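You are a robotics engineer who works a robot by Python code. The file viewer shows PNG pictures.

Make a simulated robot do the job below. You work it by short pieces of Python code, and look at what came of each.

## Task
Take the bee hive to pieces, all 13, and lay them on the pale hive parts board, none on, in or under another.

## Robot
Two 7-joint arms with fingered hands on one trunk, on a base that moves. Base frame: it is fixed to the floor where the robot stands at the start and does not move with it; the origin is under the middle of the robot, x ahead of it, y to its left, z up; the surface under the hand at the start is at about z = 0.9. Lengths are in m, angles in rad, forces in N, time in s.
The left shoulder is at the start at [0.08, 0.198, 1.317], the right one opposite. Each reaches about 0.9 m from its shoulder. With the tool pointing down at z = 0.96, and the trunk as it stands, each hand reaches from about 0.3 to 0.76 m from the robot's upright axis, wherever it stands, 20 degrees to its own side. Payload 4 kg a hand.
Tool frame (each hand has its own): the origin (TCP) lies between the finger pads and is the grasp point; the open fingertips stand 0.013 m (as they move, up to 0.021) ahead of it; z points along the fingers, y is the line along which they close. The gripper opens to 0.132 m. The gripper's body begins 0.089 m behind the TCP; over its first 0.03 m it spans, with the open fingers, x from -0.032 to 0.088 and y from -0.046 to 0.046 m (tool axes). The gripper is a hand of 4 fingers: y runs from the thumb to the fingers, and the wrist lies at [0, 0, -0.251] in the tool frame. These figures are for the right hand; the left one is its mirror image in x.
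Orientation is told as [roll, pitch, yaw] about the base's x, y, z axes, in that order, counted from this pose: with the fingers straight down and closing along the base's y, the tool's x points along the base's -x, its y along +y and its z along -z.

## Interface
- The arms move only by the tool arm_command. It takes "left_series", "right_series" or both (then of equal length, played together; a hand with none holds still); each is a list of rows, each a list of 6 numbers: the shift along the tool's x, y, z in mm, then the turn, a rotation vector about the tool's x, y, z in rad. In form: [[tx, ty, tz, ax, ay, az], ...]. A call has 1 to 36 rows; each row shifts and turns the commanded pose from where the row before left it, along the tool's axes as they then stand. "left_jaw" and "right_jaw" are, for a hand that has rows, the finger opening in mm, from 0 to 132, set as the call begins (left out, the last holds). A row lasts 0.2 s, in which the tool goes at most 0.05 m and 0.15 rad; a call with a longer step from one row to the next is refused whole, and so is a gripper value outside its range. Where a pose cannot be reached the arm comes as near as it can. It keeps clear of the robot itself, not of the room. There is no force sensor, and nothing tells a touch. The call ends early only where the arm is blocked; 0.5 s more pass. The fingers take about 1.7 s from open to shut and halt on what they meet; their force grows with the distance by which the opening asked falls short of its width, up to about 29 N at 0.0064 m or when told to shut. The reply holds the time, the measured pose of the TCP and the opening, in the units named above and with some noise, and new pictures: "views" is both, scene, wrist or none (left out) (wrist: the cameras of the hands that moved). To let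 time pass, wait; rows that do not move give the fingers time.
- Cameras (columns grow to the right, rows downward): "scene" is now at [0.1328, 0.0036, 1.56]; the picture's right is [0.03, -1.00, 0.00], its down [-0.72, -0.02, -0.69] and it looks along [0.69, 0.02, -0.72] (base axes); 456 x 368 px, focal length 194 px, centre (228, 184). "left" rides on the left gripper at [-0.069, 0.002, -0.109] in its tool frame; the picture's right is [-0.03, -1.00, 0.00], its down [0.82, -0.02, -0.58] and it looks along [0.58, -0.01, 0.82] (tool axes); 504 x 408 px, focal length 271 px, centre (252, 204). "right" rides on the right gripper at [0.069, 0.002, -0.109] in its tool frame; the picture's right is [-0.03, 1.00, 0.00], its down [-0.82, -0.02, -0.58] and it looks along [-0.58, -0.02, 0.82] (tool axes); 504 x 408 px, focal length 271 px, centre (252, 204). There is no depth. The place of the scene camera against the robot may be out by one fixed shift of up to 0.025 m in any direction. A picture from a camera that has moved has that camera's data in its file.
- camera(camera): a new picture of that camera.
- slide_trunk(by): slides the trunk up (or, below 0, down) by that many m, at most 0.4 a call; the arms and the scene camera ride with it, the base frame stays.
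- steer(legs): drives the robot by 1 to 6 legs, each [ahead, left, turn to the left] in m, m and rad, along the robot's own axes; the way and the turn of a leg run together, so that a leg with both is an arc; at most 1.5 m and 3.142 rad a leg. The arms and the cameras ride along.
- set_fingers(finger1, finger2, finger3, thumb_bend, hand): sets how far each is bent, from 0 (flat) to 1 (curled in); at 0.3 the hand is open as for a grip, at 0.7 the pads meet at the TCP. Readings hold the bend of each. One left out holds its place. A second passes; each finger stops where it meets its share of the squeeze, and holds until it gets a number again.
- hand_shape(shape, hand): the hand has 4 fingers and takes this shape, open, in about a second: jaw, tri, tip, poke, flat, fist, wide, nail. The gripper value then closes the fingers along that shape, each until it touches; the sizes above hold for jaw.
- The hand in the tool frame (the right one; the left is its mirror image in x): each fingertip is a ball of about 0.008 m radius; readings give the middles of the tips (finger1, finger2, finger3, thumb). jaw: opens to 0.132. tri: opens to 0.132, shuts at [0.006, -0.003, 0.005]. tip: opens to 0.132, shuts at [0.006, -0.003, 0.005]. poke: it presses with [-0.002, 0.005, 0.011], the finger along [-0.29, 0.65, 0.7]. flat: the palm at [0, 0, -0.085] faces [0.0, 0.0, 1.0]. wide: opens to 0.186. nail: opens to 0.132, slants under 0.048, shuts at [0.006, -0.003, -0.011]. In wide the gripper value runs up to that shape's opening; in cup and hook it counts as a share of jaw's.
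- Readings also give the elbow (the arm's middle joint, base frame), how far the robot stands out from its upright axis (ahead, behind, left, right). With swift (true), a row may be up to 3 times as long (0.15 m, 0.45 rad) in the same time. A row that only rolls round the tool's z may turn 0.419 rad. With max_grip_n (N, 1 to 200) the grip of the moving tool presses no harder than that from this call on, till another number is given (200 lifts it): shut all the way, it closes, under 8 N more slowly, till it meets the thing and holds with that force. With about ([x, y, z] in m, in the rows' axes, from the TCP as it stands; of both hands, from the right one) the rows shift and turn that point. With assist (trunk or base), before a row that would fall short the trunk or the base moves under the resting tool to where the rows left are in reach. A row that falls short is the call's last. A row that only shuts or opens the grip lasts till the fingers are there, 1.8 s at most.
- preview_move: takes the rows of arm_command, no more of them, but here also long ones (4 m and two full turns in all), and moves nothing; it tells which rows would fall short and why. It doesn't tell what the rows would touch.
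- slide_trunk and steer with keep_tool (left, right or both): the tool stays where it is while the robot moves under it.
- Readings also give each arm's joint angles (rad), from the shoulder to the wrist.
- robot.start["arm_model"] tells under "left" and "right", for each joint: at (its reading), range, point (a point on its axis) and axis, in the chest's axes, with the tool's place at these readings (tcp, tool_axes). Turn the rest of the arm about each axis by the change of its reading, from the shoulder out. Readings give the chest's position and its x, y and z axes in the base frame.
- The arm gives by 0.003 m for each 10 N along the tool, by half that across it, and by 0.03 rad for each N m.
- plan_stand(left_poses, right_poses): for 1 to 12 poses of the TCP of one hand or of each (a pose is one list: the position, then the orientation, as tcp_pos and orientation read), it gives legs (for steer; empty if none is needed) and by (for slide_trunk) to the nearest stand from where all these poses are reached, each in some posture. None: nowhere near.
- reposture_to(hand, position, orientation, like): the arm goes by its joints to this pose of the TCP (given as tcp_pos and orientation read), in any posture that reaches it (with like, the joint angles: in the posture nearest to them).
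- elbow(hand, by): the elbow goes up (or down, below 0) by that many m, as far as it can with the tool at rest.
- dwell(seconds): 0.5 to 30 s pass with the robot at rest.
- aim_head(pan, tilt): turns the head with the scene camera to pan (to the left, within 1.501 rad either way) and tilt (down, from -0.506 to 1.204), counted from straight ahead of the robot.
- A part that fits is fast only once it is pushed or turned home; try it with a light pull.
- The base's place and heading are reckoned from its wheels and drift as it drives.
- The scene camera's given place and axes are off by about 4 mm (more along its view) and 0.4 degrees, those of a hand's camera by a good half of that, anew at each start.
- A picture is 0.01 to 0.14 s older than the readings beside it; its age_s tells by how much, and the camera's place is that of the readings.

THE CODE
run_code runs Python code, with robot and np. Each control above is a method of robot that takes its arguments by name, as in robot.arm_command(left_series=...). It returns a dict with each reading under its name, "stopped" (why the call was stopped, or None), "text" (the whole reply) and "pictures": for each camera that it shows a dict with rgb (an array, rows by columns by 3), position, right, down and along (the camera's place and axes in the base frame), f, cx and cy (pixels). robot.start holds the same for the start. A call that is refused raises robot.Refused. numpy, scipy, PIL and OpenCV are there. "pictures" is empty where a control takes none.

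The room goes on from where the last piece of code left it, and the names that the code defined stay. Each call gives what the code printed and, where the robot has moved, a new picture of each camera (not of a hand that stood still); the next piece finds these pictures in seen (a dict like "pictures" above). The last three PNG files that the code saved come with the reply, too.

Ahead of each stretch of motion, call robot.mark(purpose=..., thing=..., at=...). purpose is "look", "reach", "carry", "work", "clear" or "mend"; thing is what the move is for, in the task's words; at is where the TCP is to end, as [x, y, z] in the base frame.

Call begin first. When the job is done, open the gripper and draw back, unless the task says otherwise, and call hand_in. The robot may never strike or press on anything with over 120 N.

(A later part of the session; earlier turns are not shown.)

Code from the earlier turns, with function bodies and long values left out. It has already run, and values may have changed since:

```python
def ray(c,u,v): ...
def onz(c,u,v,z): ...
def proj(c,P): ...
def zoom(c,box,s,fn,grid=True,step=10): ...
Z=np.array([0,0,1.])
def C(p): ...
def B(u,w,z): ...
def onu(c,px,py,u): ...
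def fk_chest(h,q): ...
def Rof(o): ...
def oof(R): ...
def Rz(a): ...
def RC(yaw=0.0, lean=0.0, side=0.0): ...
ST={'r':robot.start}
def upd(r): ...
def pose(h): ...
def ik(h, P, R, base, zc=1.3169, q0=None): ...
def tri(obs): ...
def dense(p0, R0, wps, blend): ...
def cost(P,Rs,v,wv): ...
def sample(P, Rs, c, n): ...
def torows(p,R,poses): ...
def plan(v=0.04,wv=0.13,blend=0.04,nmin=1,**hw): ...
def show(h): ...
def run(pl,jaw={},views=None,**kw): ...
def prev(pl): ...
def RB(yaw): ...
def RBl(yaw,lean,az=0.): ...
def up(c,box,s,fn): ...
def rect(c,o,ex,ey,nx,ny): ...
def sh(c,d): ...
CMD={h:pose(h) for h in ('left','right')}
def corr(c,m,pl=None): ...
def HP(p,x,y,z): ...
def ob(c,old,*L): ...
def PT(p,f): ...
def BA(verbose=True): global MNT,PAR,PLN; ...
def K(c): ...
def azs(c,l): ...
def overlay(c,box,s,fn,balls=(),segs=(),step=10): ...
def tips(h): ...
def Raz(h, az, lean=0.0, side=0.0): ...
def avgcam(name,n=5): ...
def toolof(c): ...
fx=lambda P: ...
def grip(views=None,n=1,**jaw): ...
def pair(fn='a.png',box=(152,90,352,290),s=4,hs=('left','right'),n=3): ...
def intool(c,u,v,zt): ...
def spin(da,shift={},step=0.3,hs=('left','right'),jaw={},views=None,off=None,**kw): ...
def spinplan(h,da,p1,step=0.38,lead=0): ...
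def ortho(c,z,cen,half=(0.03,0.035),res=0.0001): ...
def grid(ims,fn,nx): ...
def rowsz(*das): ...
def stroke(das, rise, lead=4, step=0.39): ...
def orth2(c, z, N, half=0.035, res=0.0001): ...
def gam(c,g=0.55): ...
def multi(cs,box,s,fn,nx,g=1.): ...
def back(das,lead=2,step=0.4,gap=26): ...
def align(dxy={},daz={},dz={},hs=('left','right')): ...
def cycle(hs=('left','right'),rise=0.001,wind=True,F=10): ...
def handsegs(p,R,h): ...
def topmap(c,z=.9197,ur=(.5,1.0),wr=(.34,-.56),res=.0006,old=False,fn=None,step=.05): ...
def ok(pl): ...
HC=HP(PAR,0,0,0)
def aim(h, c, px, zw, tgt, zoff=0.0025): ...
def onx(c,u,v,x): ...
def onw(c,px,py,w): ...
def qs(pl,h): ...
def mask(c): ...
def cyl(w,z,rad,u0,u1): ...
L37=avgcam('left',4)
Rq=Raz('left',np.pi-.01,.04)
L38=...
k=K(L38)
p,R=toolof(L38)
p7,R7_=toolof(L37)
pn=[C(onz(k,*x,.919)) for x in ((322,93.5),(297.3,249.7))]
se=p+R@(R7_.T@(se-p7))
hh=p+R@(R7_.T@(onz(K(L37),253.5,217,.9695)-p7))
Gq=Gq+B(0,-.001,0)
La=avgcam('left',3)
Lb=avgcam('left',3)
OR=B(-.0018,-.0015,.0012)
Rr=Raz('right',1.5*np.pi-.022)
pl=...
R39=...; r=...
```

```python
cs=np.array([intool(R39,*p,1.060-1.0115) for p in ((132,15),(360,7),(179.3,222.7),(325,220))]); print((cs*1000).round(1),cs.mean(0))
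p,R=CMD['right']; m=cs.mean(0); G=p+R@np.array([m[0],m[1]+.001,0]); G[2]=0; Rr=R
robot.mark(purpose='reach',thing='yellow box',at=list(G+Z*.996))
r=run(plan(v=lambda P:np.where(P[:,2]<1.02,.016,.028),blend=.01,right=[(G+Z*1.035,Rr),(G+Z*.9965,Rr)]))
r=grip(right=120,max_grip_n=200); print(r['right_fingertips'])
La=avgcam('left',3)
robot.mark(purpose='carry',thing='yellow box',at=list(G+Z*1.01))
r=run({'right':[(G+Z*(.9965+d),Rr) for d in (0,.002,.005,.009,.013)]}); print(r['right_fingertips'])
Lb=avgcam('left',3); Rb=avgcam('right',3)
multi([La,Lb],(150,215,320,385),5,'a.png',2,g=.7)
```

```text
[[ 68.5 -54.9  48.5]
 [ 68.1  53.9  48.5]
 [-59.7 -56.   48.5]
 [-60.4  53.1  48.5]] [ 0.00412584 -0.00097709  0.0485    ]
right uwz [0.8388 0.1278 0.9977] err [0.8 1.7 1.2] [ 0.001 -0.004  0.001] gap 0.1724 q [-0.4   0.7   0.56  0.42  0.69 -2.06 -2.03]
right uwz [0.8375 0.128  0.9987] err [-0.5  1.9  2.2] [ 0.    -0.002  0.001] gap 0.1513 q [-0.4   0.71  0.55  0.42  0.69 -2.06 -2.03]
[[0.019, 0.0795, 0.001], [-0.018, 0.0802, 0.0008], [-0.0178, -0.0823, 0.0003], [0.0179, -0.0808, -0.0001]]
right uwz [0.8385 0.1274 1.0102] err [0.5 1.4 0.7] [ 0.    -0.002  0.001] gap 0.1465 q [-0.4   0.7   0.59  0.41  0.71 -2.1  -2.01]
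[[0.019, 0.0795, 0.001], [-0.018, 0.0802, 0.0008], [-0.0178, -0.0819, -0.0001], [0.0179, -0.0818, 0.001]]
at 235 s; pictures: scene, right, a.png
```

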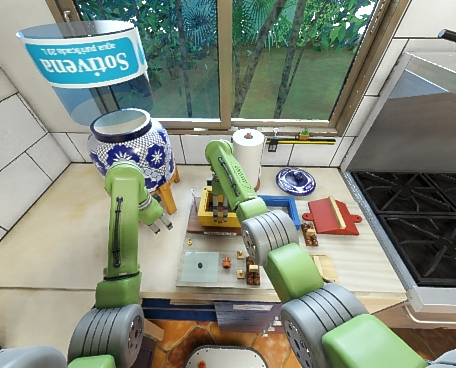

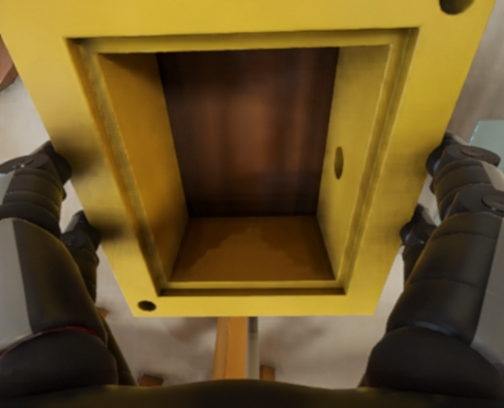

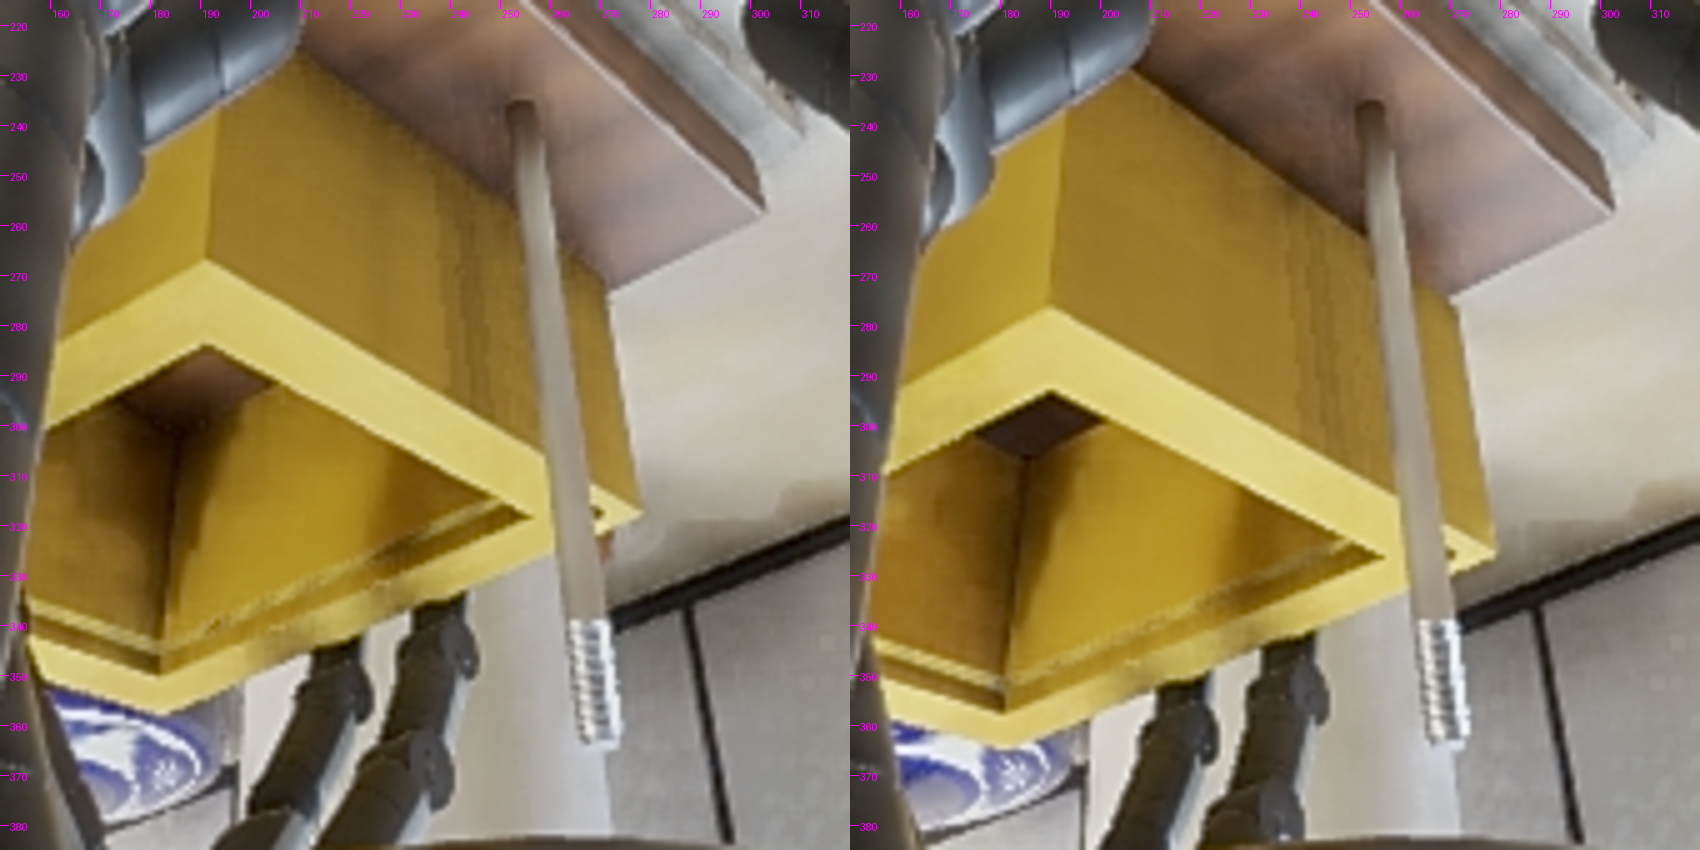

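```python
r=run({'right':[(G+Z*(.9965+d),Rr) for d in (.02,.031,.043,.054,.06)]}); print(r['right_fingertips'])
Lb=avgcam('left',3); Rb=avgcam('right',3); Sb=avgcam('scene',4)
zoom(gam(Lb,.7),(140,190,320,395),5,'a.png'); zoom(Sb,(175,160,275,260),8,'b.png')
print(onu(K(La),191.3,266.5,.7665),onu(K(Lb),186,313,.7665))
```

```text
right uwz [0.8388 0.128  1.0566] err [0.8 1.9 0.1] [ 0.001 -0.004  0.001] gap 0.1463 q [-0.4   0.7   0.71  0.37  0.79 -2.22 -1.93]
[[0.019, 0.0795, 0.001], [-0.018, 0.0802, 0.0008], [-0.0178, -0.0819, -0.0001], [0.0179, -0.0818, 0.001]]
[0.7665     0.21937036 1.01235607] [0.7665     0.21827049 1.05620427]
at 236 s; pictures: scene, right, a.png, b.png
```

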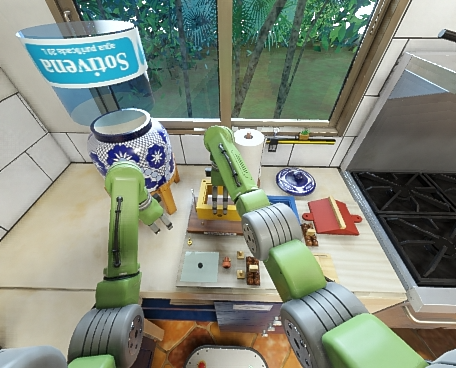

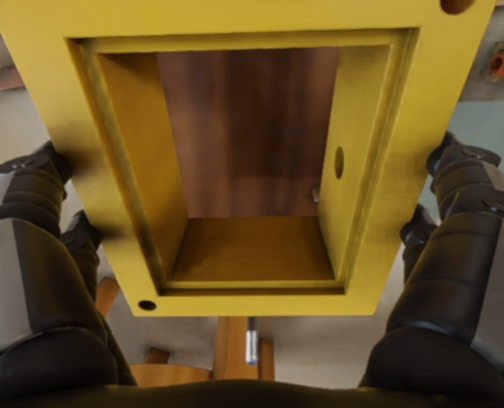

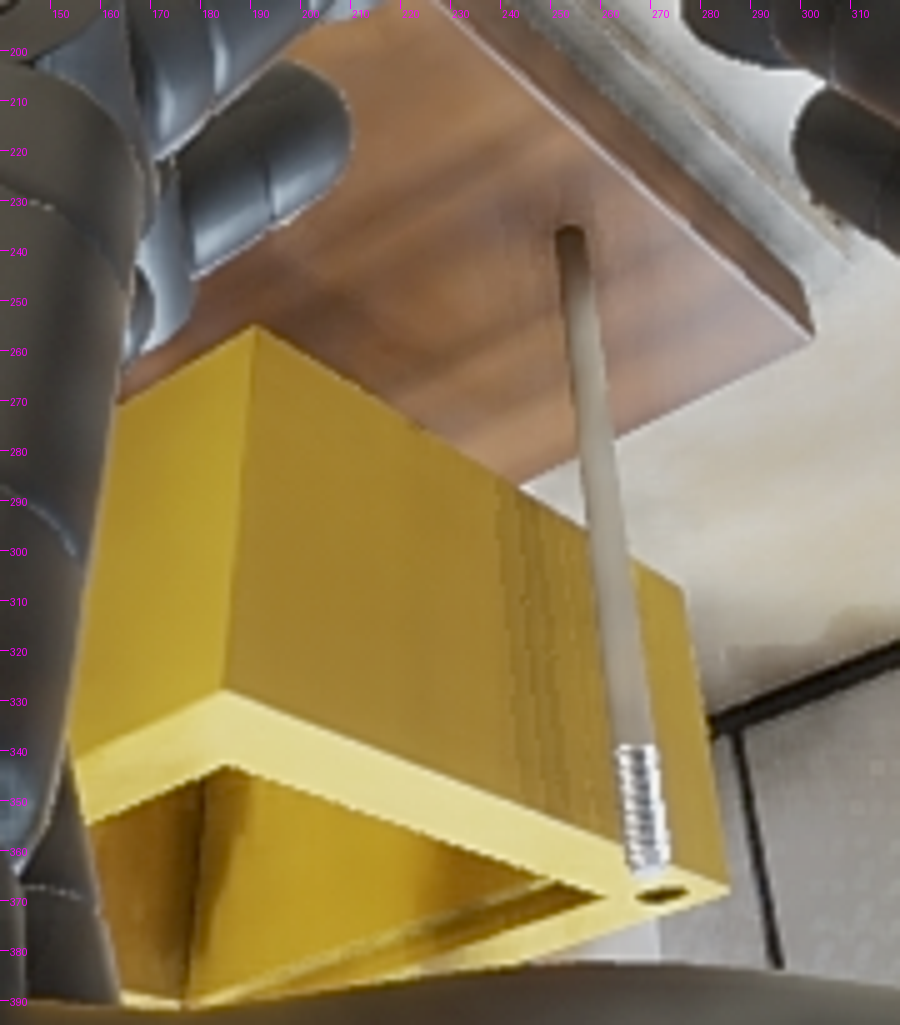

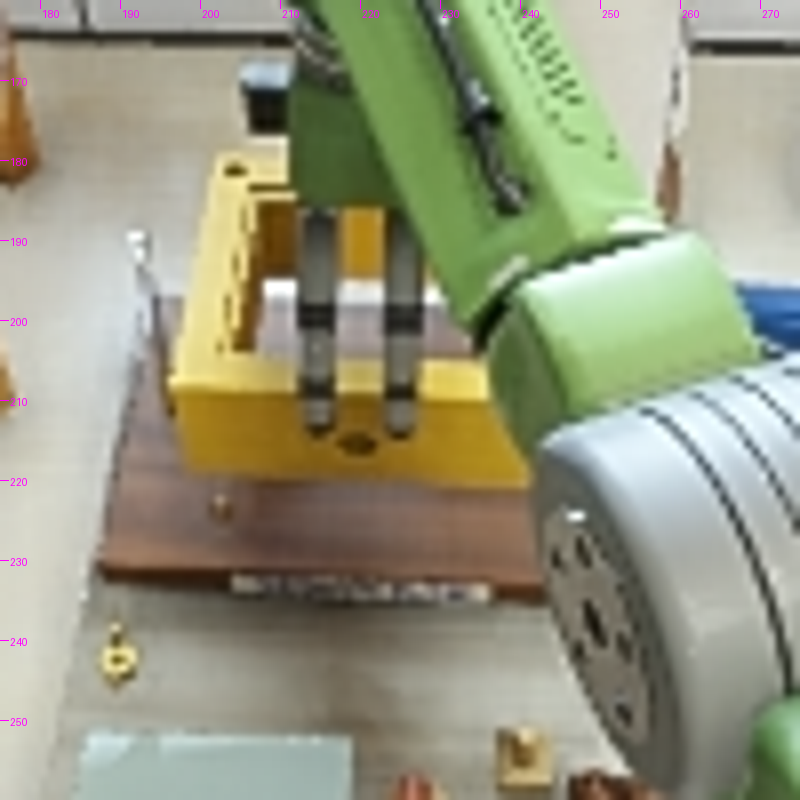

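```python
print(onu(K(Lb),184.8,327.5,.7665),onu(K(Lb),191,255,.7665))
PY=B(.638,-.394,0)
robot.mark(purpose='carry',thing='yellow box',at=list(PY+Z*.974))
pl=plan(v=lambda P:np.where(P[:,2]<.995,.012,.036),blend=[.03,.06,.03],right=[(B(.708,.12,1.056),Rr),(B(.70,-.17,1.048),Rr),(PY+Z*1.03,Rr),(PY+Z*.9745,Rr)])
print(qs(pl,'right')[0])
if ok(pl):
    r=run(pl); print(r['right_fingertips'])
    R40=avgcam('right',3); L40=avgcam('left',4); S40=avgcam('scene',5)
    zoom(gam(L40,.8),(120,160,330,380),5,'a.png'); zoom(S40,(175,160,275,290),8,'b.png')
```

```text
[0.7665     0.21837046 1.06780477] [0.7665     0.21806409 0.99853995]
[ 0.63  0.42  0.23  0.05 -0.08 -0.16 -0.22 -0.27 -0.3  -0.31 -0.3  -0.3
 -0.29 -0.27 -0.25 -0.21 -0.16 -0.1  -0.02 -0.    0.    0.01]
22 rows ok
right uwz [ 0.6396 -0.3941  0.974 ] err [ 1.6 -0.1 -0.5] [ 0.003 -0.011  0.   ] gap 0.1456 q [ 0.71 -0.04  0.99  0.96  0.95 -2.44 -2.88]
[[0.0179, 0.0809, -0.0004], [-0.0182, 0.0812, -0.0005], [-0.0179, -0.0808, 0.001], [0.0177, -0.0791, 0.0015]]
at 241 s; pictures: scene, right, a.png, b.png
```

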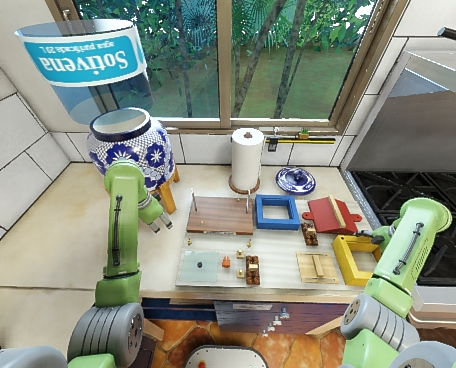

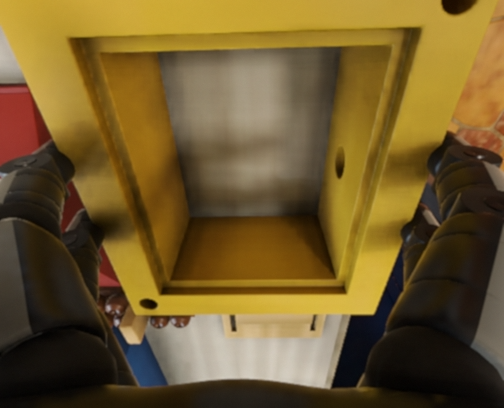

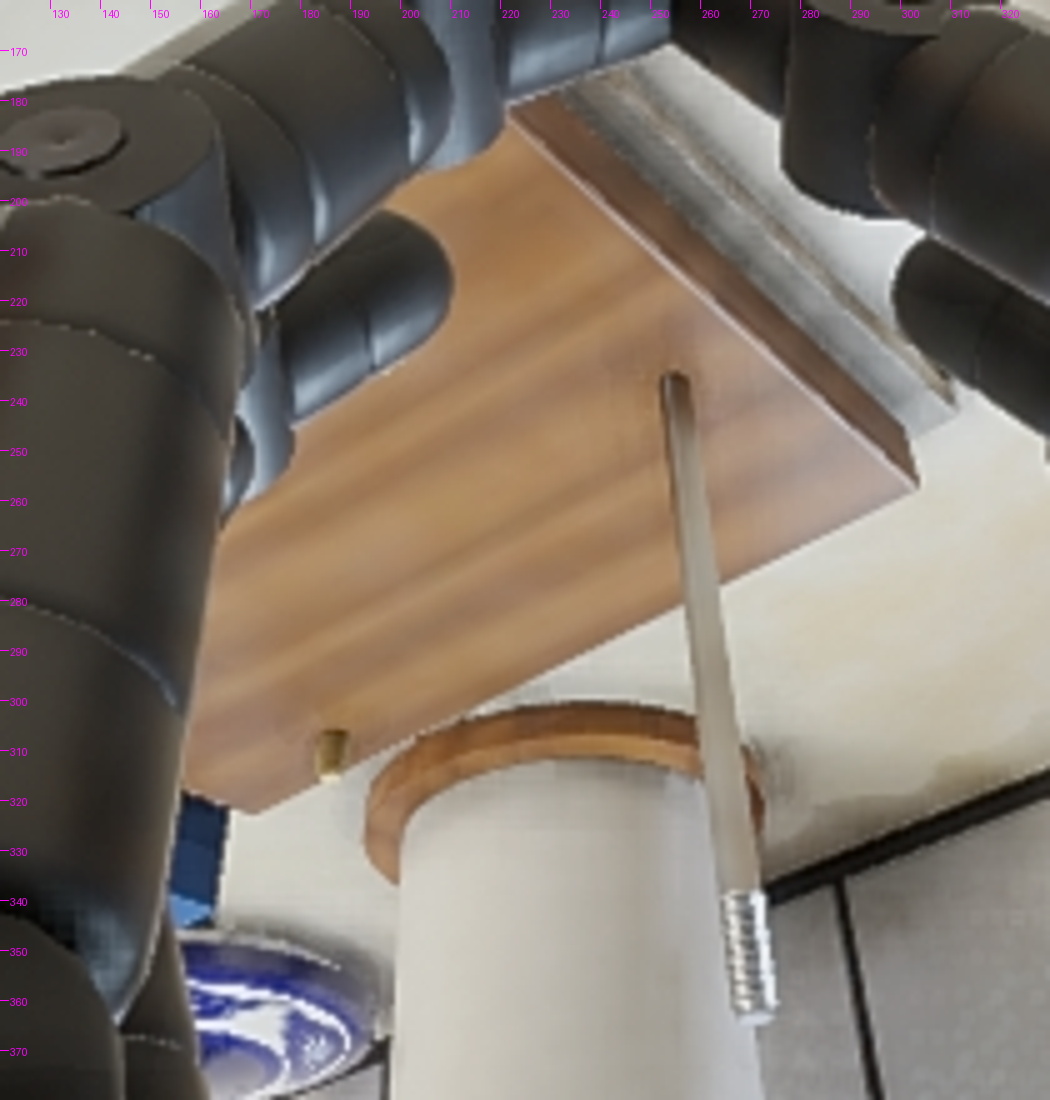

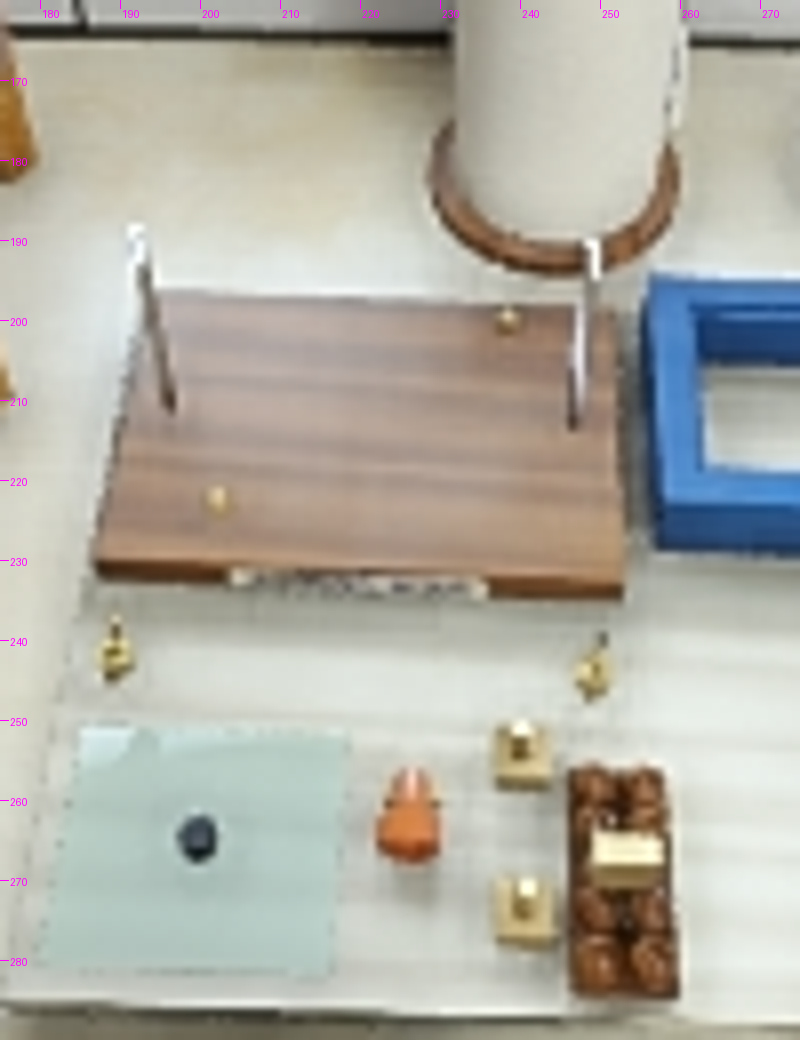

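```python
print({h:(C(CMD[h][0])) for h in CMD})
c=avgcam('scene',3)
from PIL import Image
Image.fromarray(np.clip(c['rgb'],0,255).astype(np.uint8)).resize((1368,1104),Image.LANCZOS).save('s.png')
c2=avgcam('right',3)
Image.fromarray(np.clip(c2['rgb'],0,255).astype(np.uint8)).resize((1008,816),Image.LANCZOS).save('r.png')
r=robot.camera(camera='left')
print(r['text'])
```

```text
{'left': array([0.7 , 0.34, 1.06]), 'right': array([ 0.638 , -0.394 ,  0.9745])}
taken
at 241 s; pictures: s.png, r.png
```

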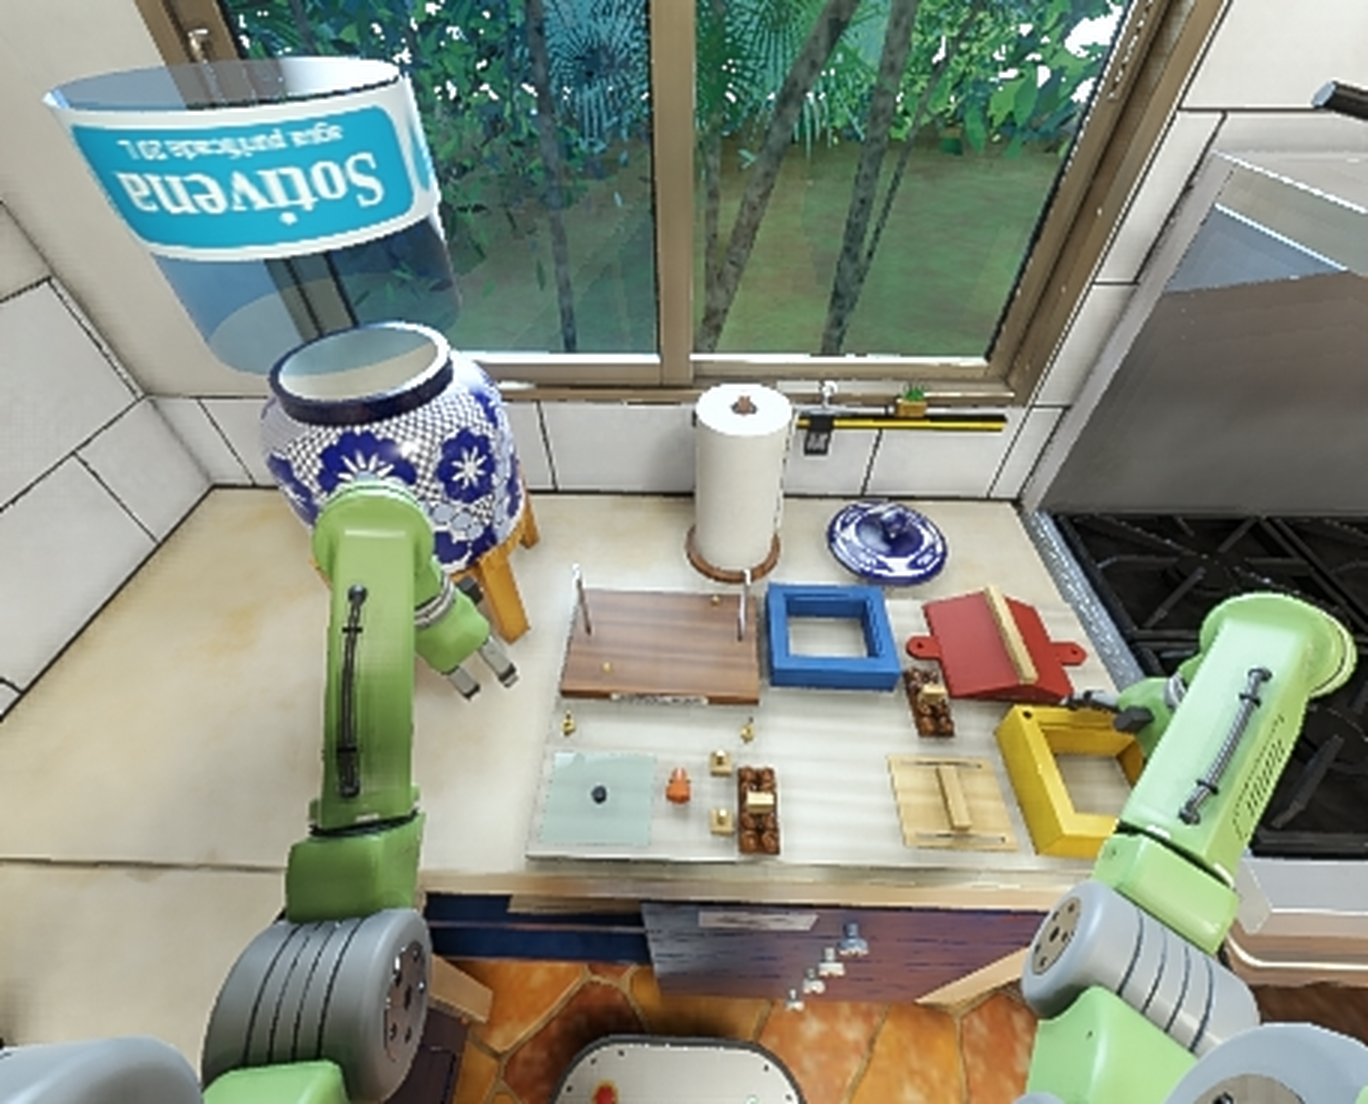

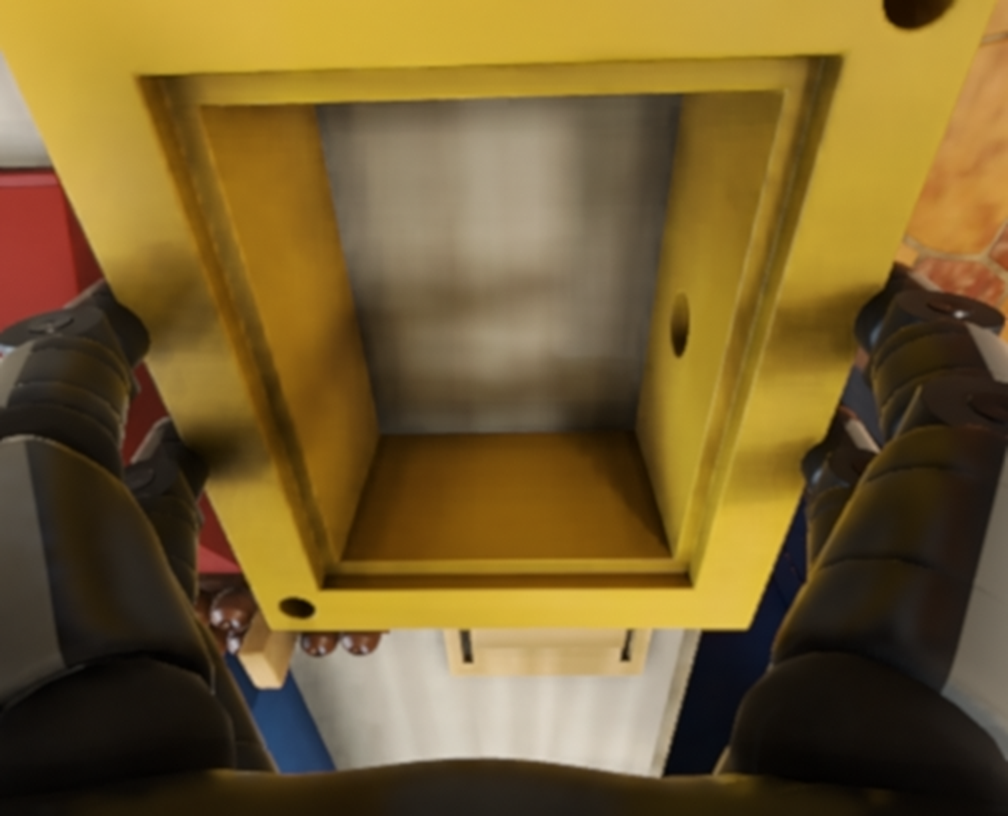

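```python
print(ST['r']['text'])
pl={'right':[CMD['right']]*2+[(PY+Z*z,Rr) for z in (.98,1.0,1.03,1.055,1.07)]}
ok(pl); print(qs(pl,'right'))
pl2={'right':[CMD['right']]*2+[(PY+Z*z,Rr) for z in (.98,1.0,1.025)]+[(B(.645,-.392,1.055),Rr),(B(.66,-.388,1.08),Rr),(B(.668,-.386,1.09),Rr)]}
ok(pl2); print(qs(pl2,'right'))
```

```text
time_s: 240.6
left_tcp_pos: [0.6352, 0.445, 1.0609]
left_orientation: [-0.094, 0.118, 2.609]
left_finger_gap: 0.0001
left_shape: fingers
left_bend: [0.71, 0.56, 0.56, 0.7]
left_fingertips: [[-0.0179, 0.0055, 0.0053], [0.0188, 0.0305, 0.0051], [0.0174, -0.0308, 0.0048], [-0.0175, -0.0039, 0.0046]]
left_joint angles: [0.117, -0.424, 1.403, 1.155, 1.107, -2.625, -1.283]
left_elbow: [0.3306, 0.365, 1.179]
right_tcp_pos: [0.6948, -0.2858, 0.974]
right_orientation: [-0.011, -0.001, 1.711]
right_finger_gap: 0.1456
right_shape: wide
right_bend: [0.24, 0.24, 0.25, 0.15]
right_fingertips: [[0.0179, 0.0809, -0.0004], [-0.0182, 0.0812, -0.0005], [-0.0179, -0.0808, 0.001], [0.0177, -0.0791, 0.0015]]
right_joint angles: [0.709, -0.04, 0.991, 0.958, 0.951, -2.445, -2.885]
right_elbow: [0.4346, -0.1283, 1.1597]
right joints allow a turn about the tool's z of: [6.109, -0.349]
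trunk travel left (down, up): [-0.808, 0.032]
robot x, y, heading: [0.1908, 0.1326, 0.159]
stands out: [0.541, 0.275, 0.306, 0.587]
chest position: [0.1966, 0.1301, 1.3955]
chest axes: [[0.987, 0.1607, -0.0015], [-0.1607, 0.987, 0.0006], [0.0016, -0.0004, 1.0]]
head pan, tilt: [0.026, 0.803]
7 rows ok
[[-0.01 -0.01 -0.01 -0.02 -0.03 -0.03 -0.03]
 [ 0.97  0.97  0.99  1.06  1.18  1.29  1.35]
 [ 0.94  0.94  0.93  0.9   0.83  0.75  0.7 ]]
8 rows ok
[[-0.01 -0.01 -0.01 -0.02 -0.03 -0.01  0.05  0.08]
 [ 0.97  0.97  0.99  1.06  1.16  1.27  1.33  1.34]
 [ 0.94  0.94  0.93  0.9   0.84  0.74  0.64  0.59]]
at 241 s; pictures: scene
```

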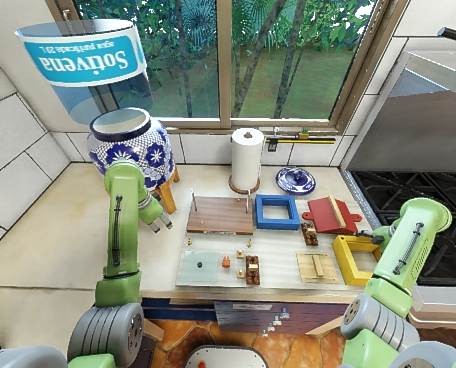

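```python
robot.mark(purpose='clear',thing='yellow hive box',at=list(map(float,PY+Z*1.08)))
pl={'right':[CMD['right']]*2+[(PY+Z*z,Rr) for z in (.98,1.0,1.03,1.06,1.08)]}
r=run(pl,jaw=dict(right=170))
c=avgcam('scene',3)
Image.fromarray(np.clip(c['rgb'],0,255).astype(np.uint8)).resize((1368,1104),Image.LANCZOS).save('s.png')
c2=avgcam('right',3)
Image.fromarray(np.clip(c2['rgb'],0,255).astype(np.uint8)).resize((1008,816),Image.LANCZOS).save('r.png')
_=topmap(c,z=.9155,fn='t.png')
```

```text
right uwz [ 0.6394 -0.3929  1.077 ] err [ 1.4  1.1 -3. ] [ 0.004 -0.006  0.001] gap 0.1694 q [ 0.7  -0.06  1.41  0.69  1.2  -2.76 -2.62]
at 244 s; pictures: scene, right, s.png, r.png, t.png
```

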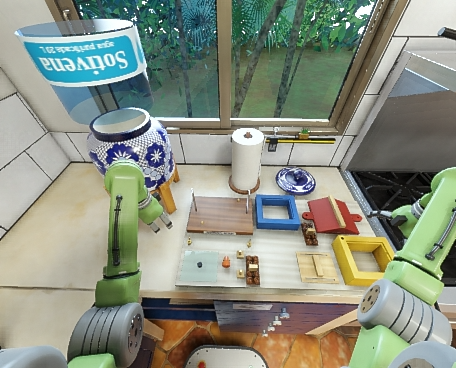

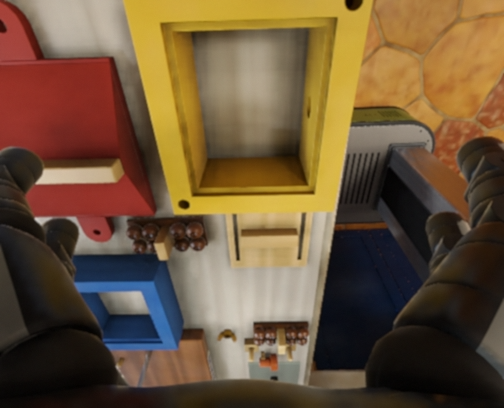

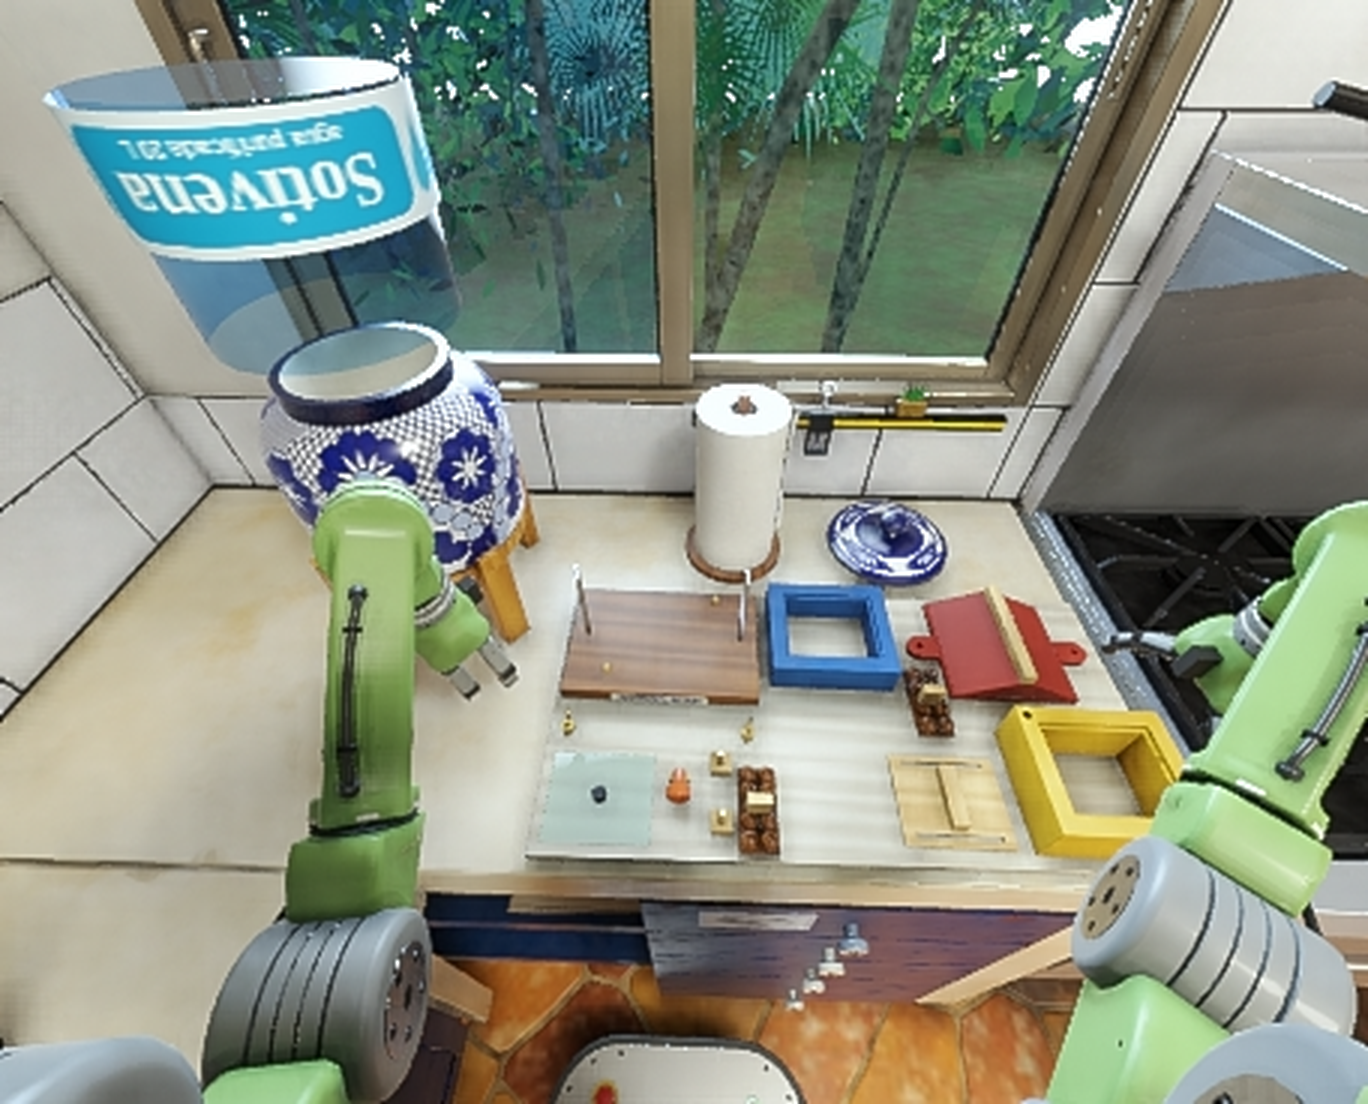

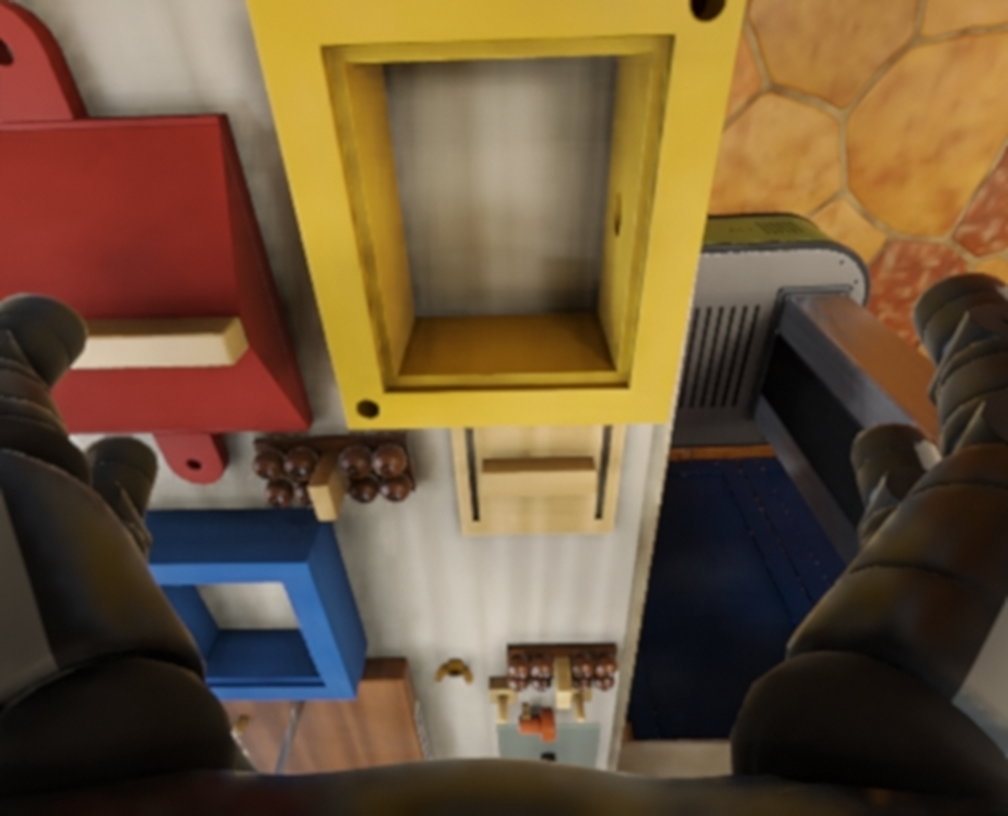

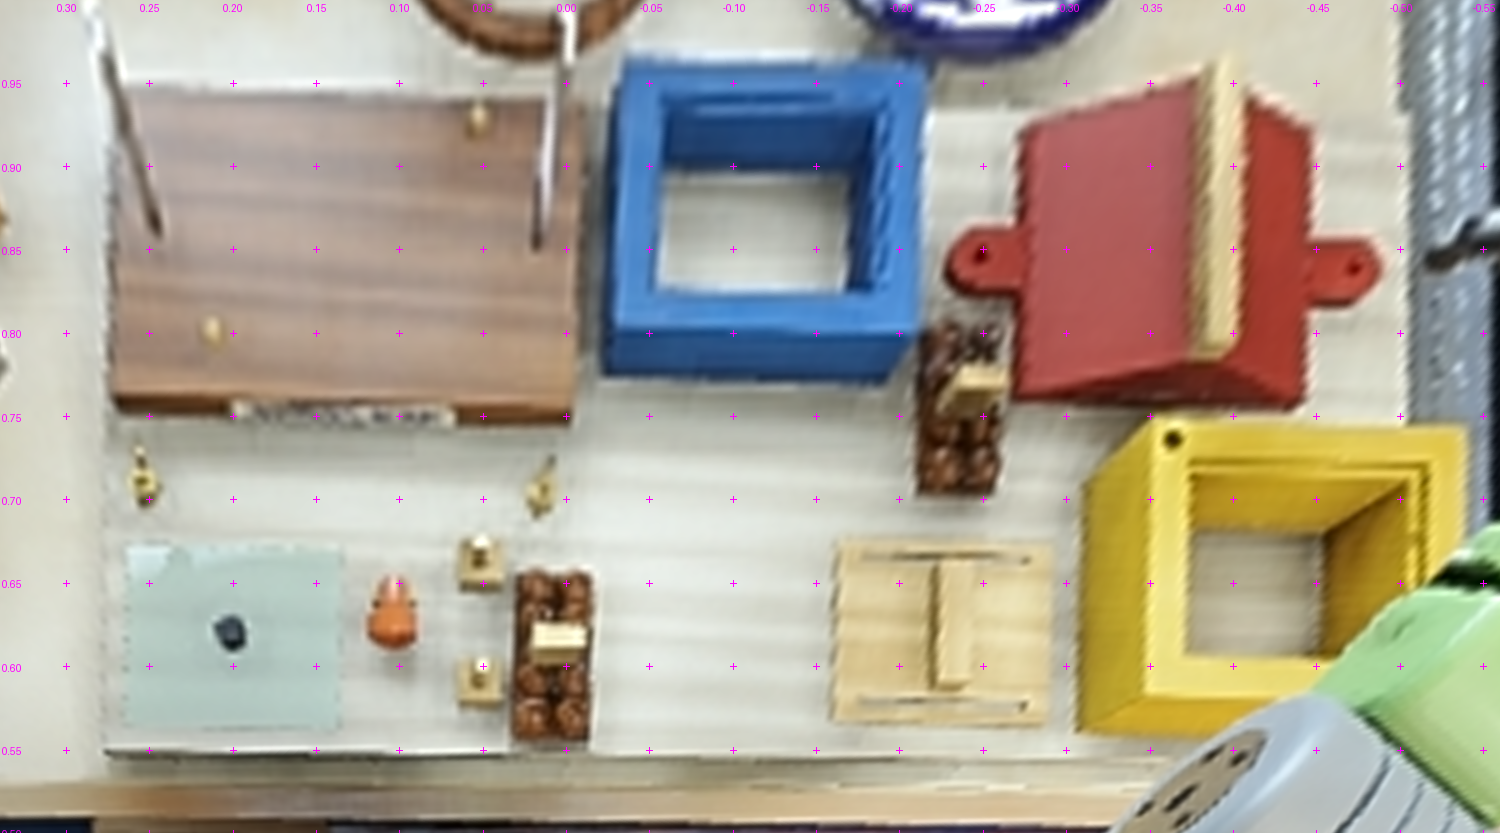

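```python
cl=avgcam('left',4)
Image.fromarray(np.clip(cl['rgb'],0,255).astype(np.uint8)).resize((1260,1020),Image.LANCZOS).save('l.png')
cs=avgcam('scene',10)
Image.fromarray(np.clip(cs['rgb'],0,255).astype(np.uint8)).crop((170,180,270,295)).resize((1000,1150),Image.LANCZOS).save('s.png')
cr=avgcam('right',6)
Image.fromarray(np.clip(cr['rgb'],0,255).astype(np.uint8)).crop((90,300,330,395)).resize((1440,570),Image.LANCZOS).save('r.png')
```

```text
at 244 s; pictures: l.png, s.png, r.png
```

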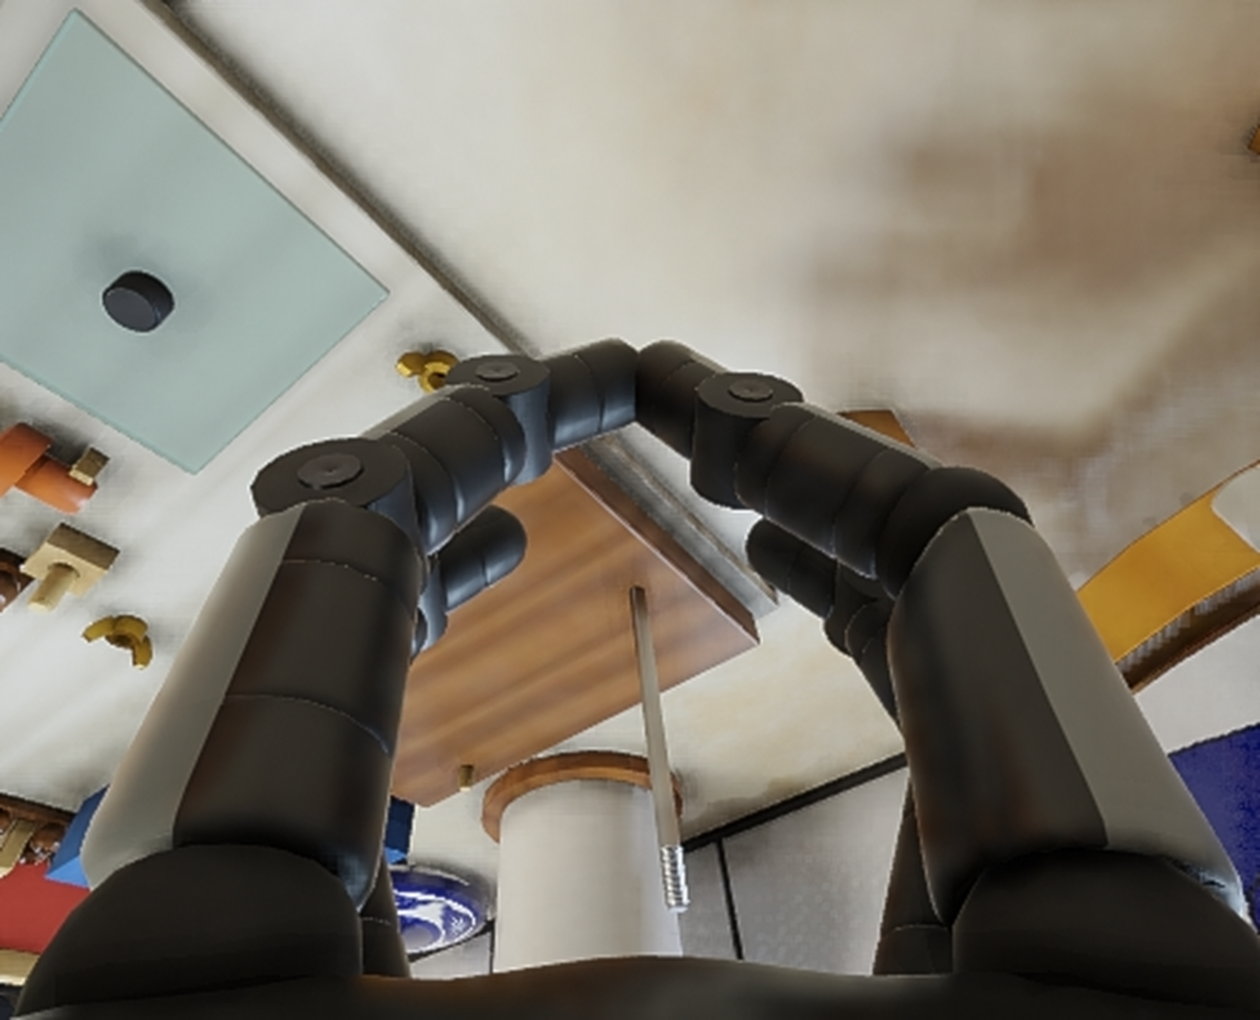

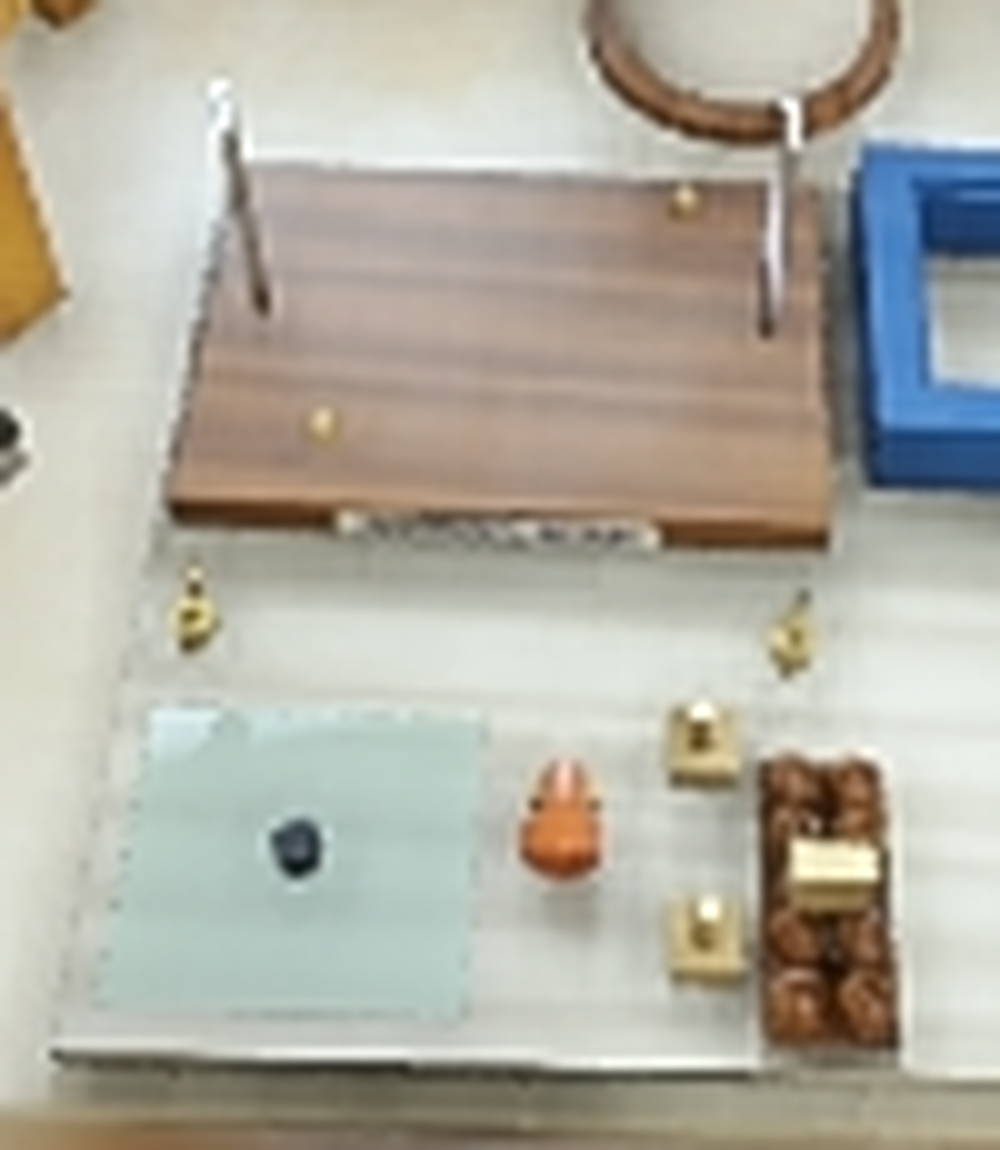

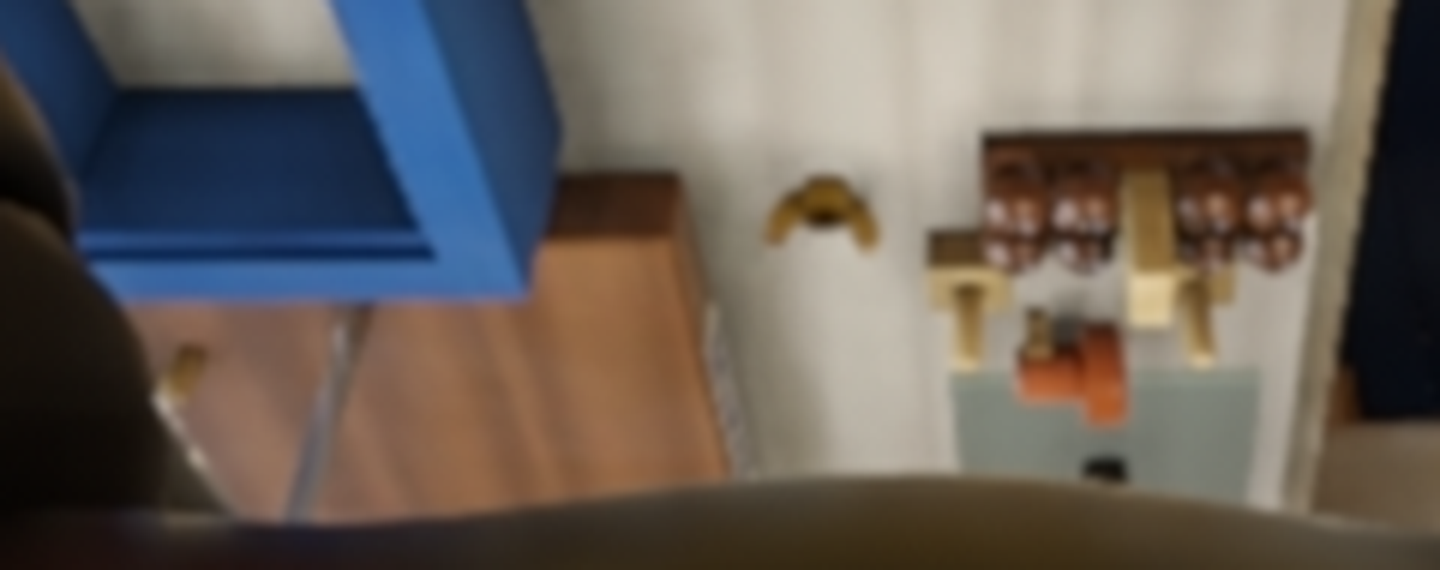

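```python
robot.mark(purpose='clear',thing='bee hive pieces',at=list(map(float,CMD['left'][0])))
r=run({'left':[CMD['left']]},jaw=dict(left=120))
print(r['left_finger_gap'],r['left_shape'])
cl=avgcam('left',6)
Image.fromarray(np.clip(cl['rgb'],0,255).astype(np.uint8)).resize((1260,1020),Image.LANCZOS).save('l.png')
Image.fromarray(np.clip(cl['rgb'],0,255).astype(np.uint8)).crop((0,160,260,340)).resize((1300,900),Image.LANCZOS).save('l2.png')
```

```text
left uwz [0.6987 0.3374 1.0607] err [-1.3 -2.6  0.7] [-0.002  0.001  0.002] gap 0.119 q [ 0.12 -0.42  1.4   1.16  1.1  -2.62 -1.29]
0.119 tip
at 246 s; pictures: scene, left, l.png, l2.png
```

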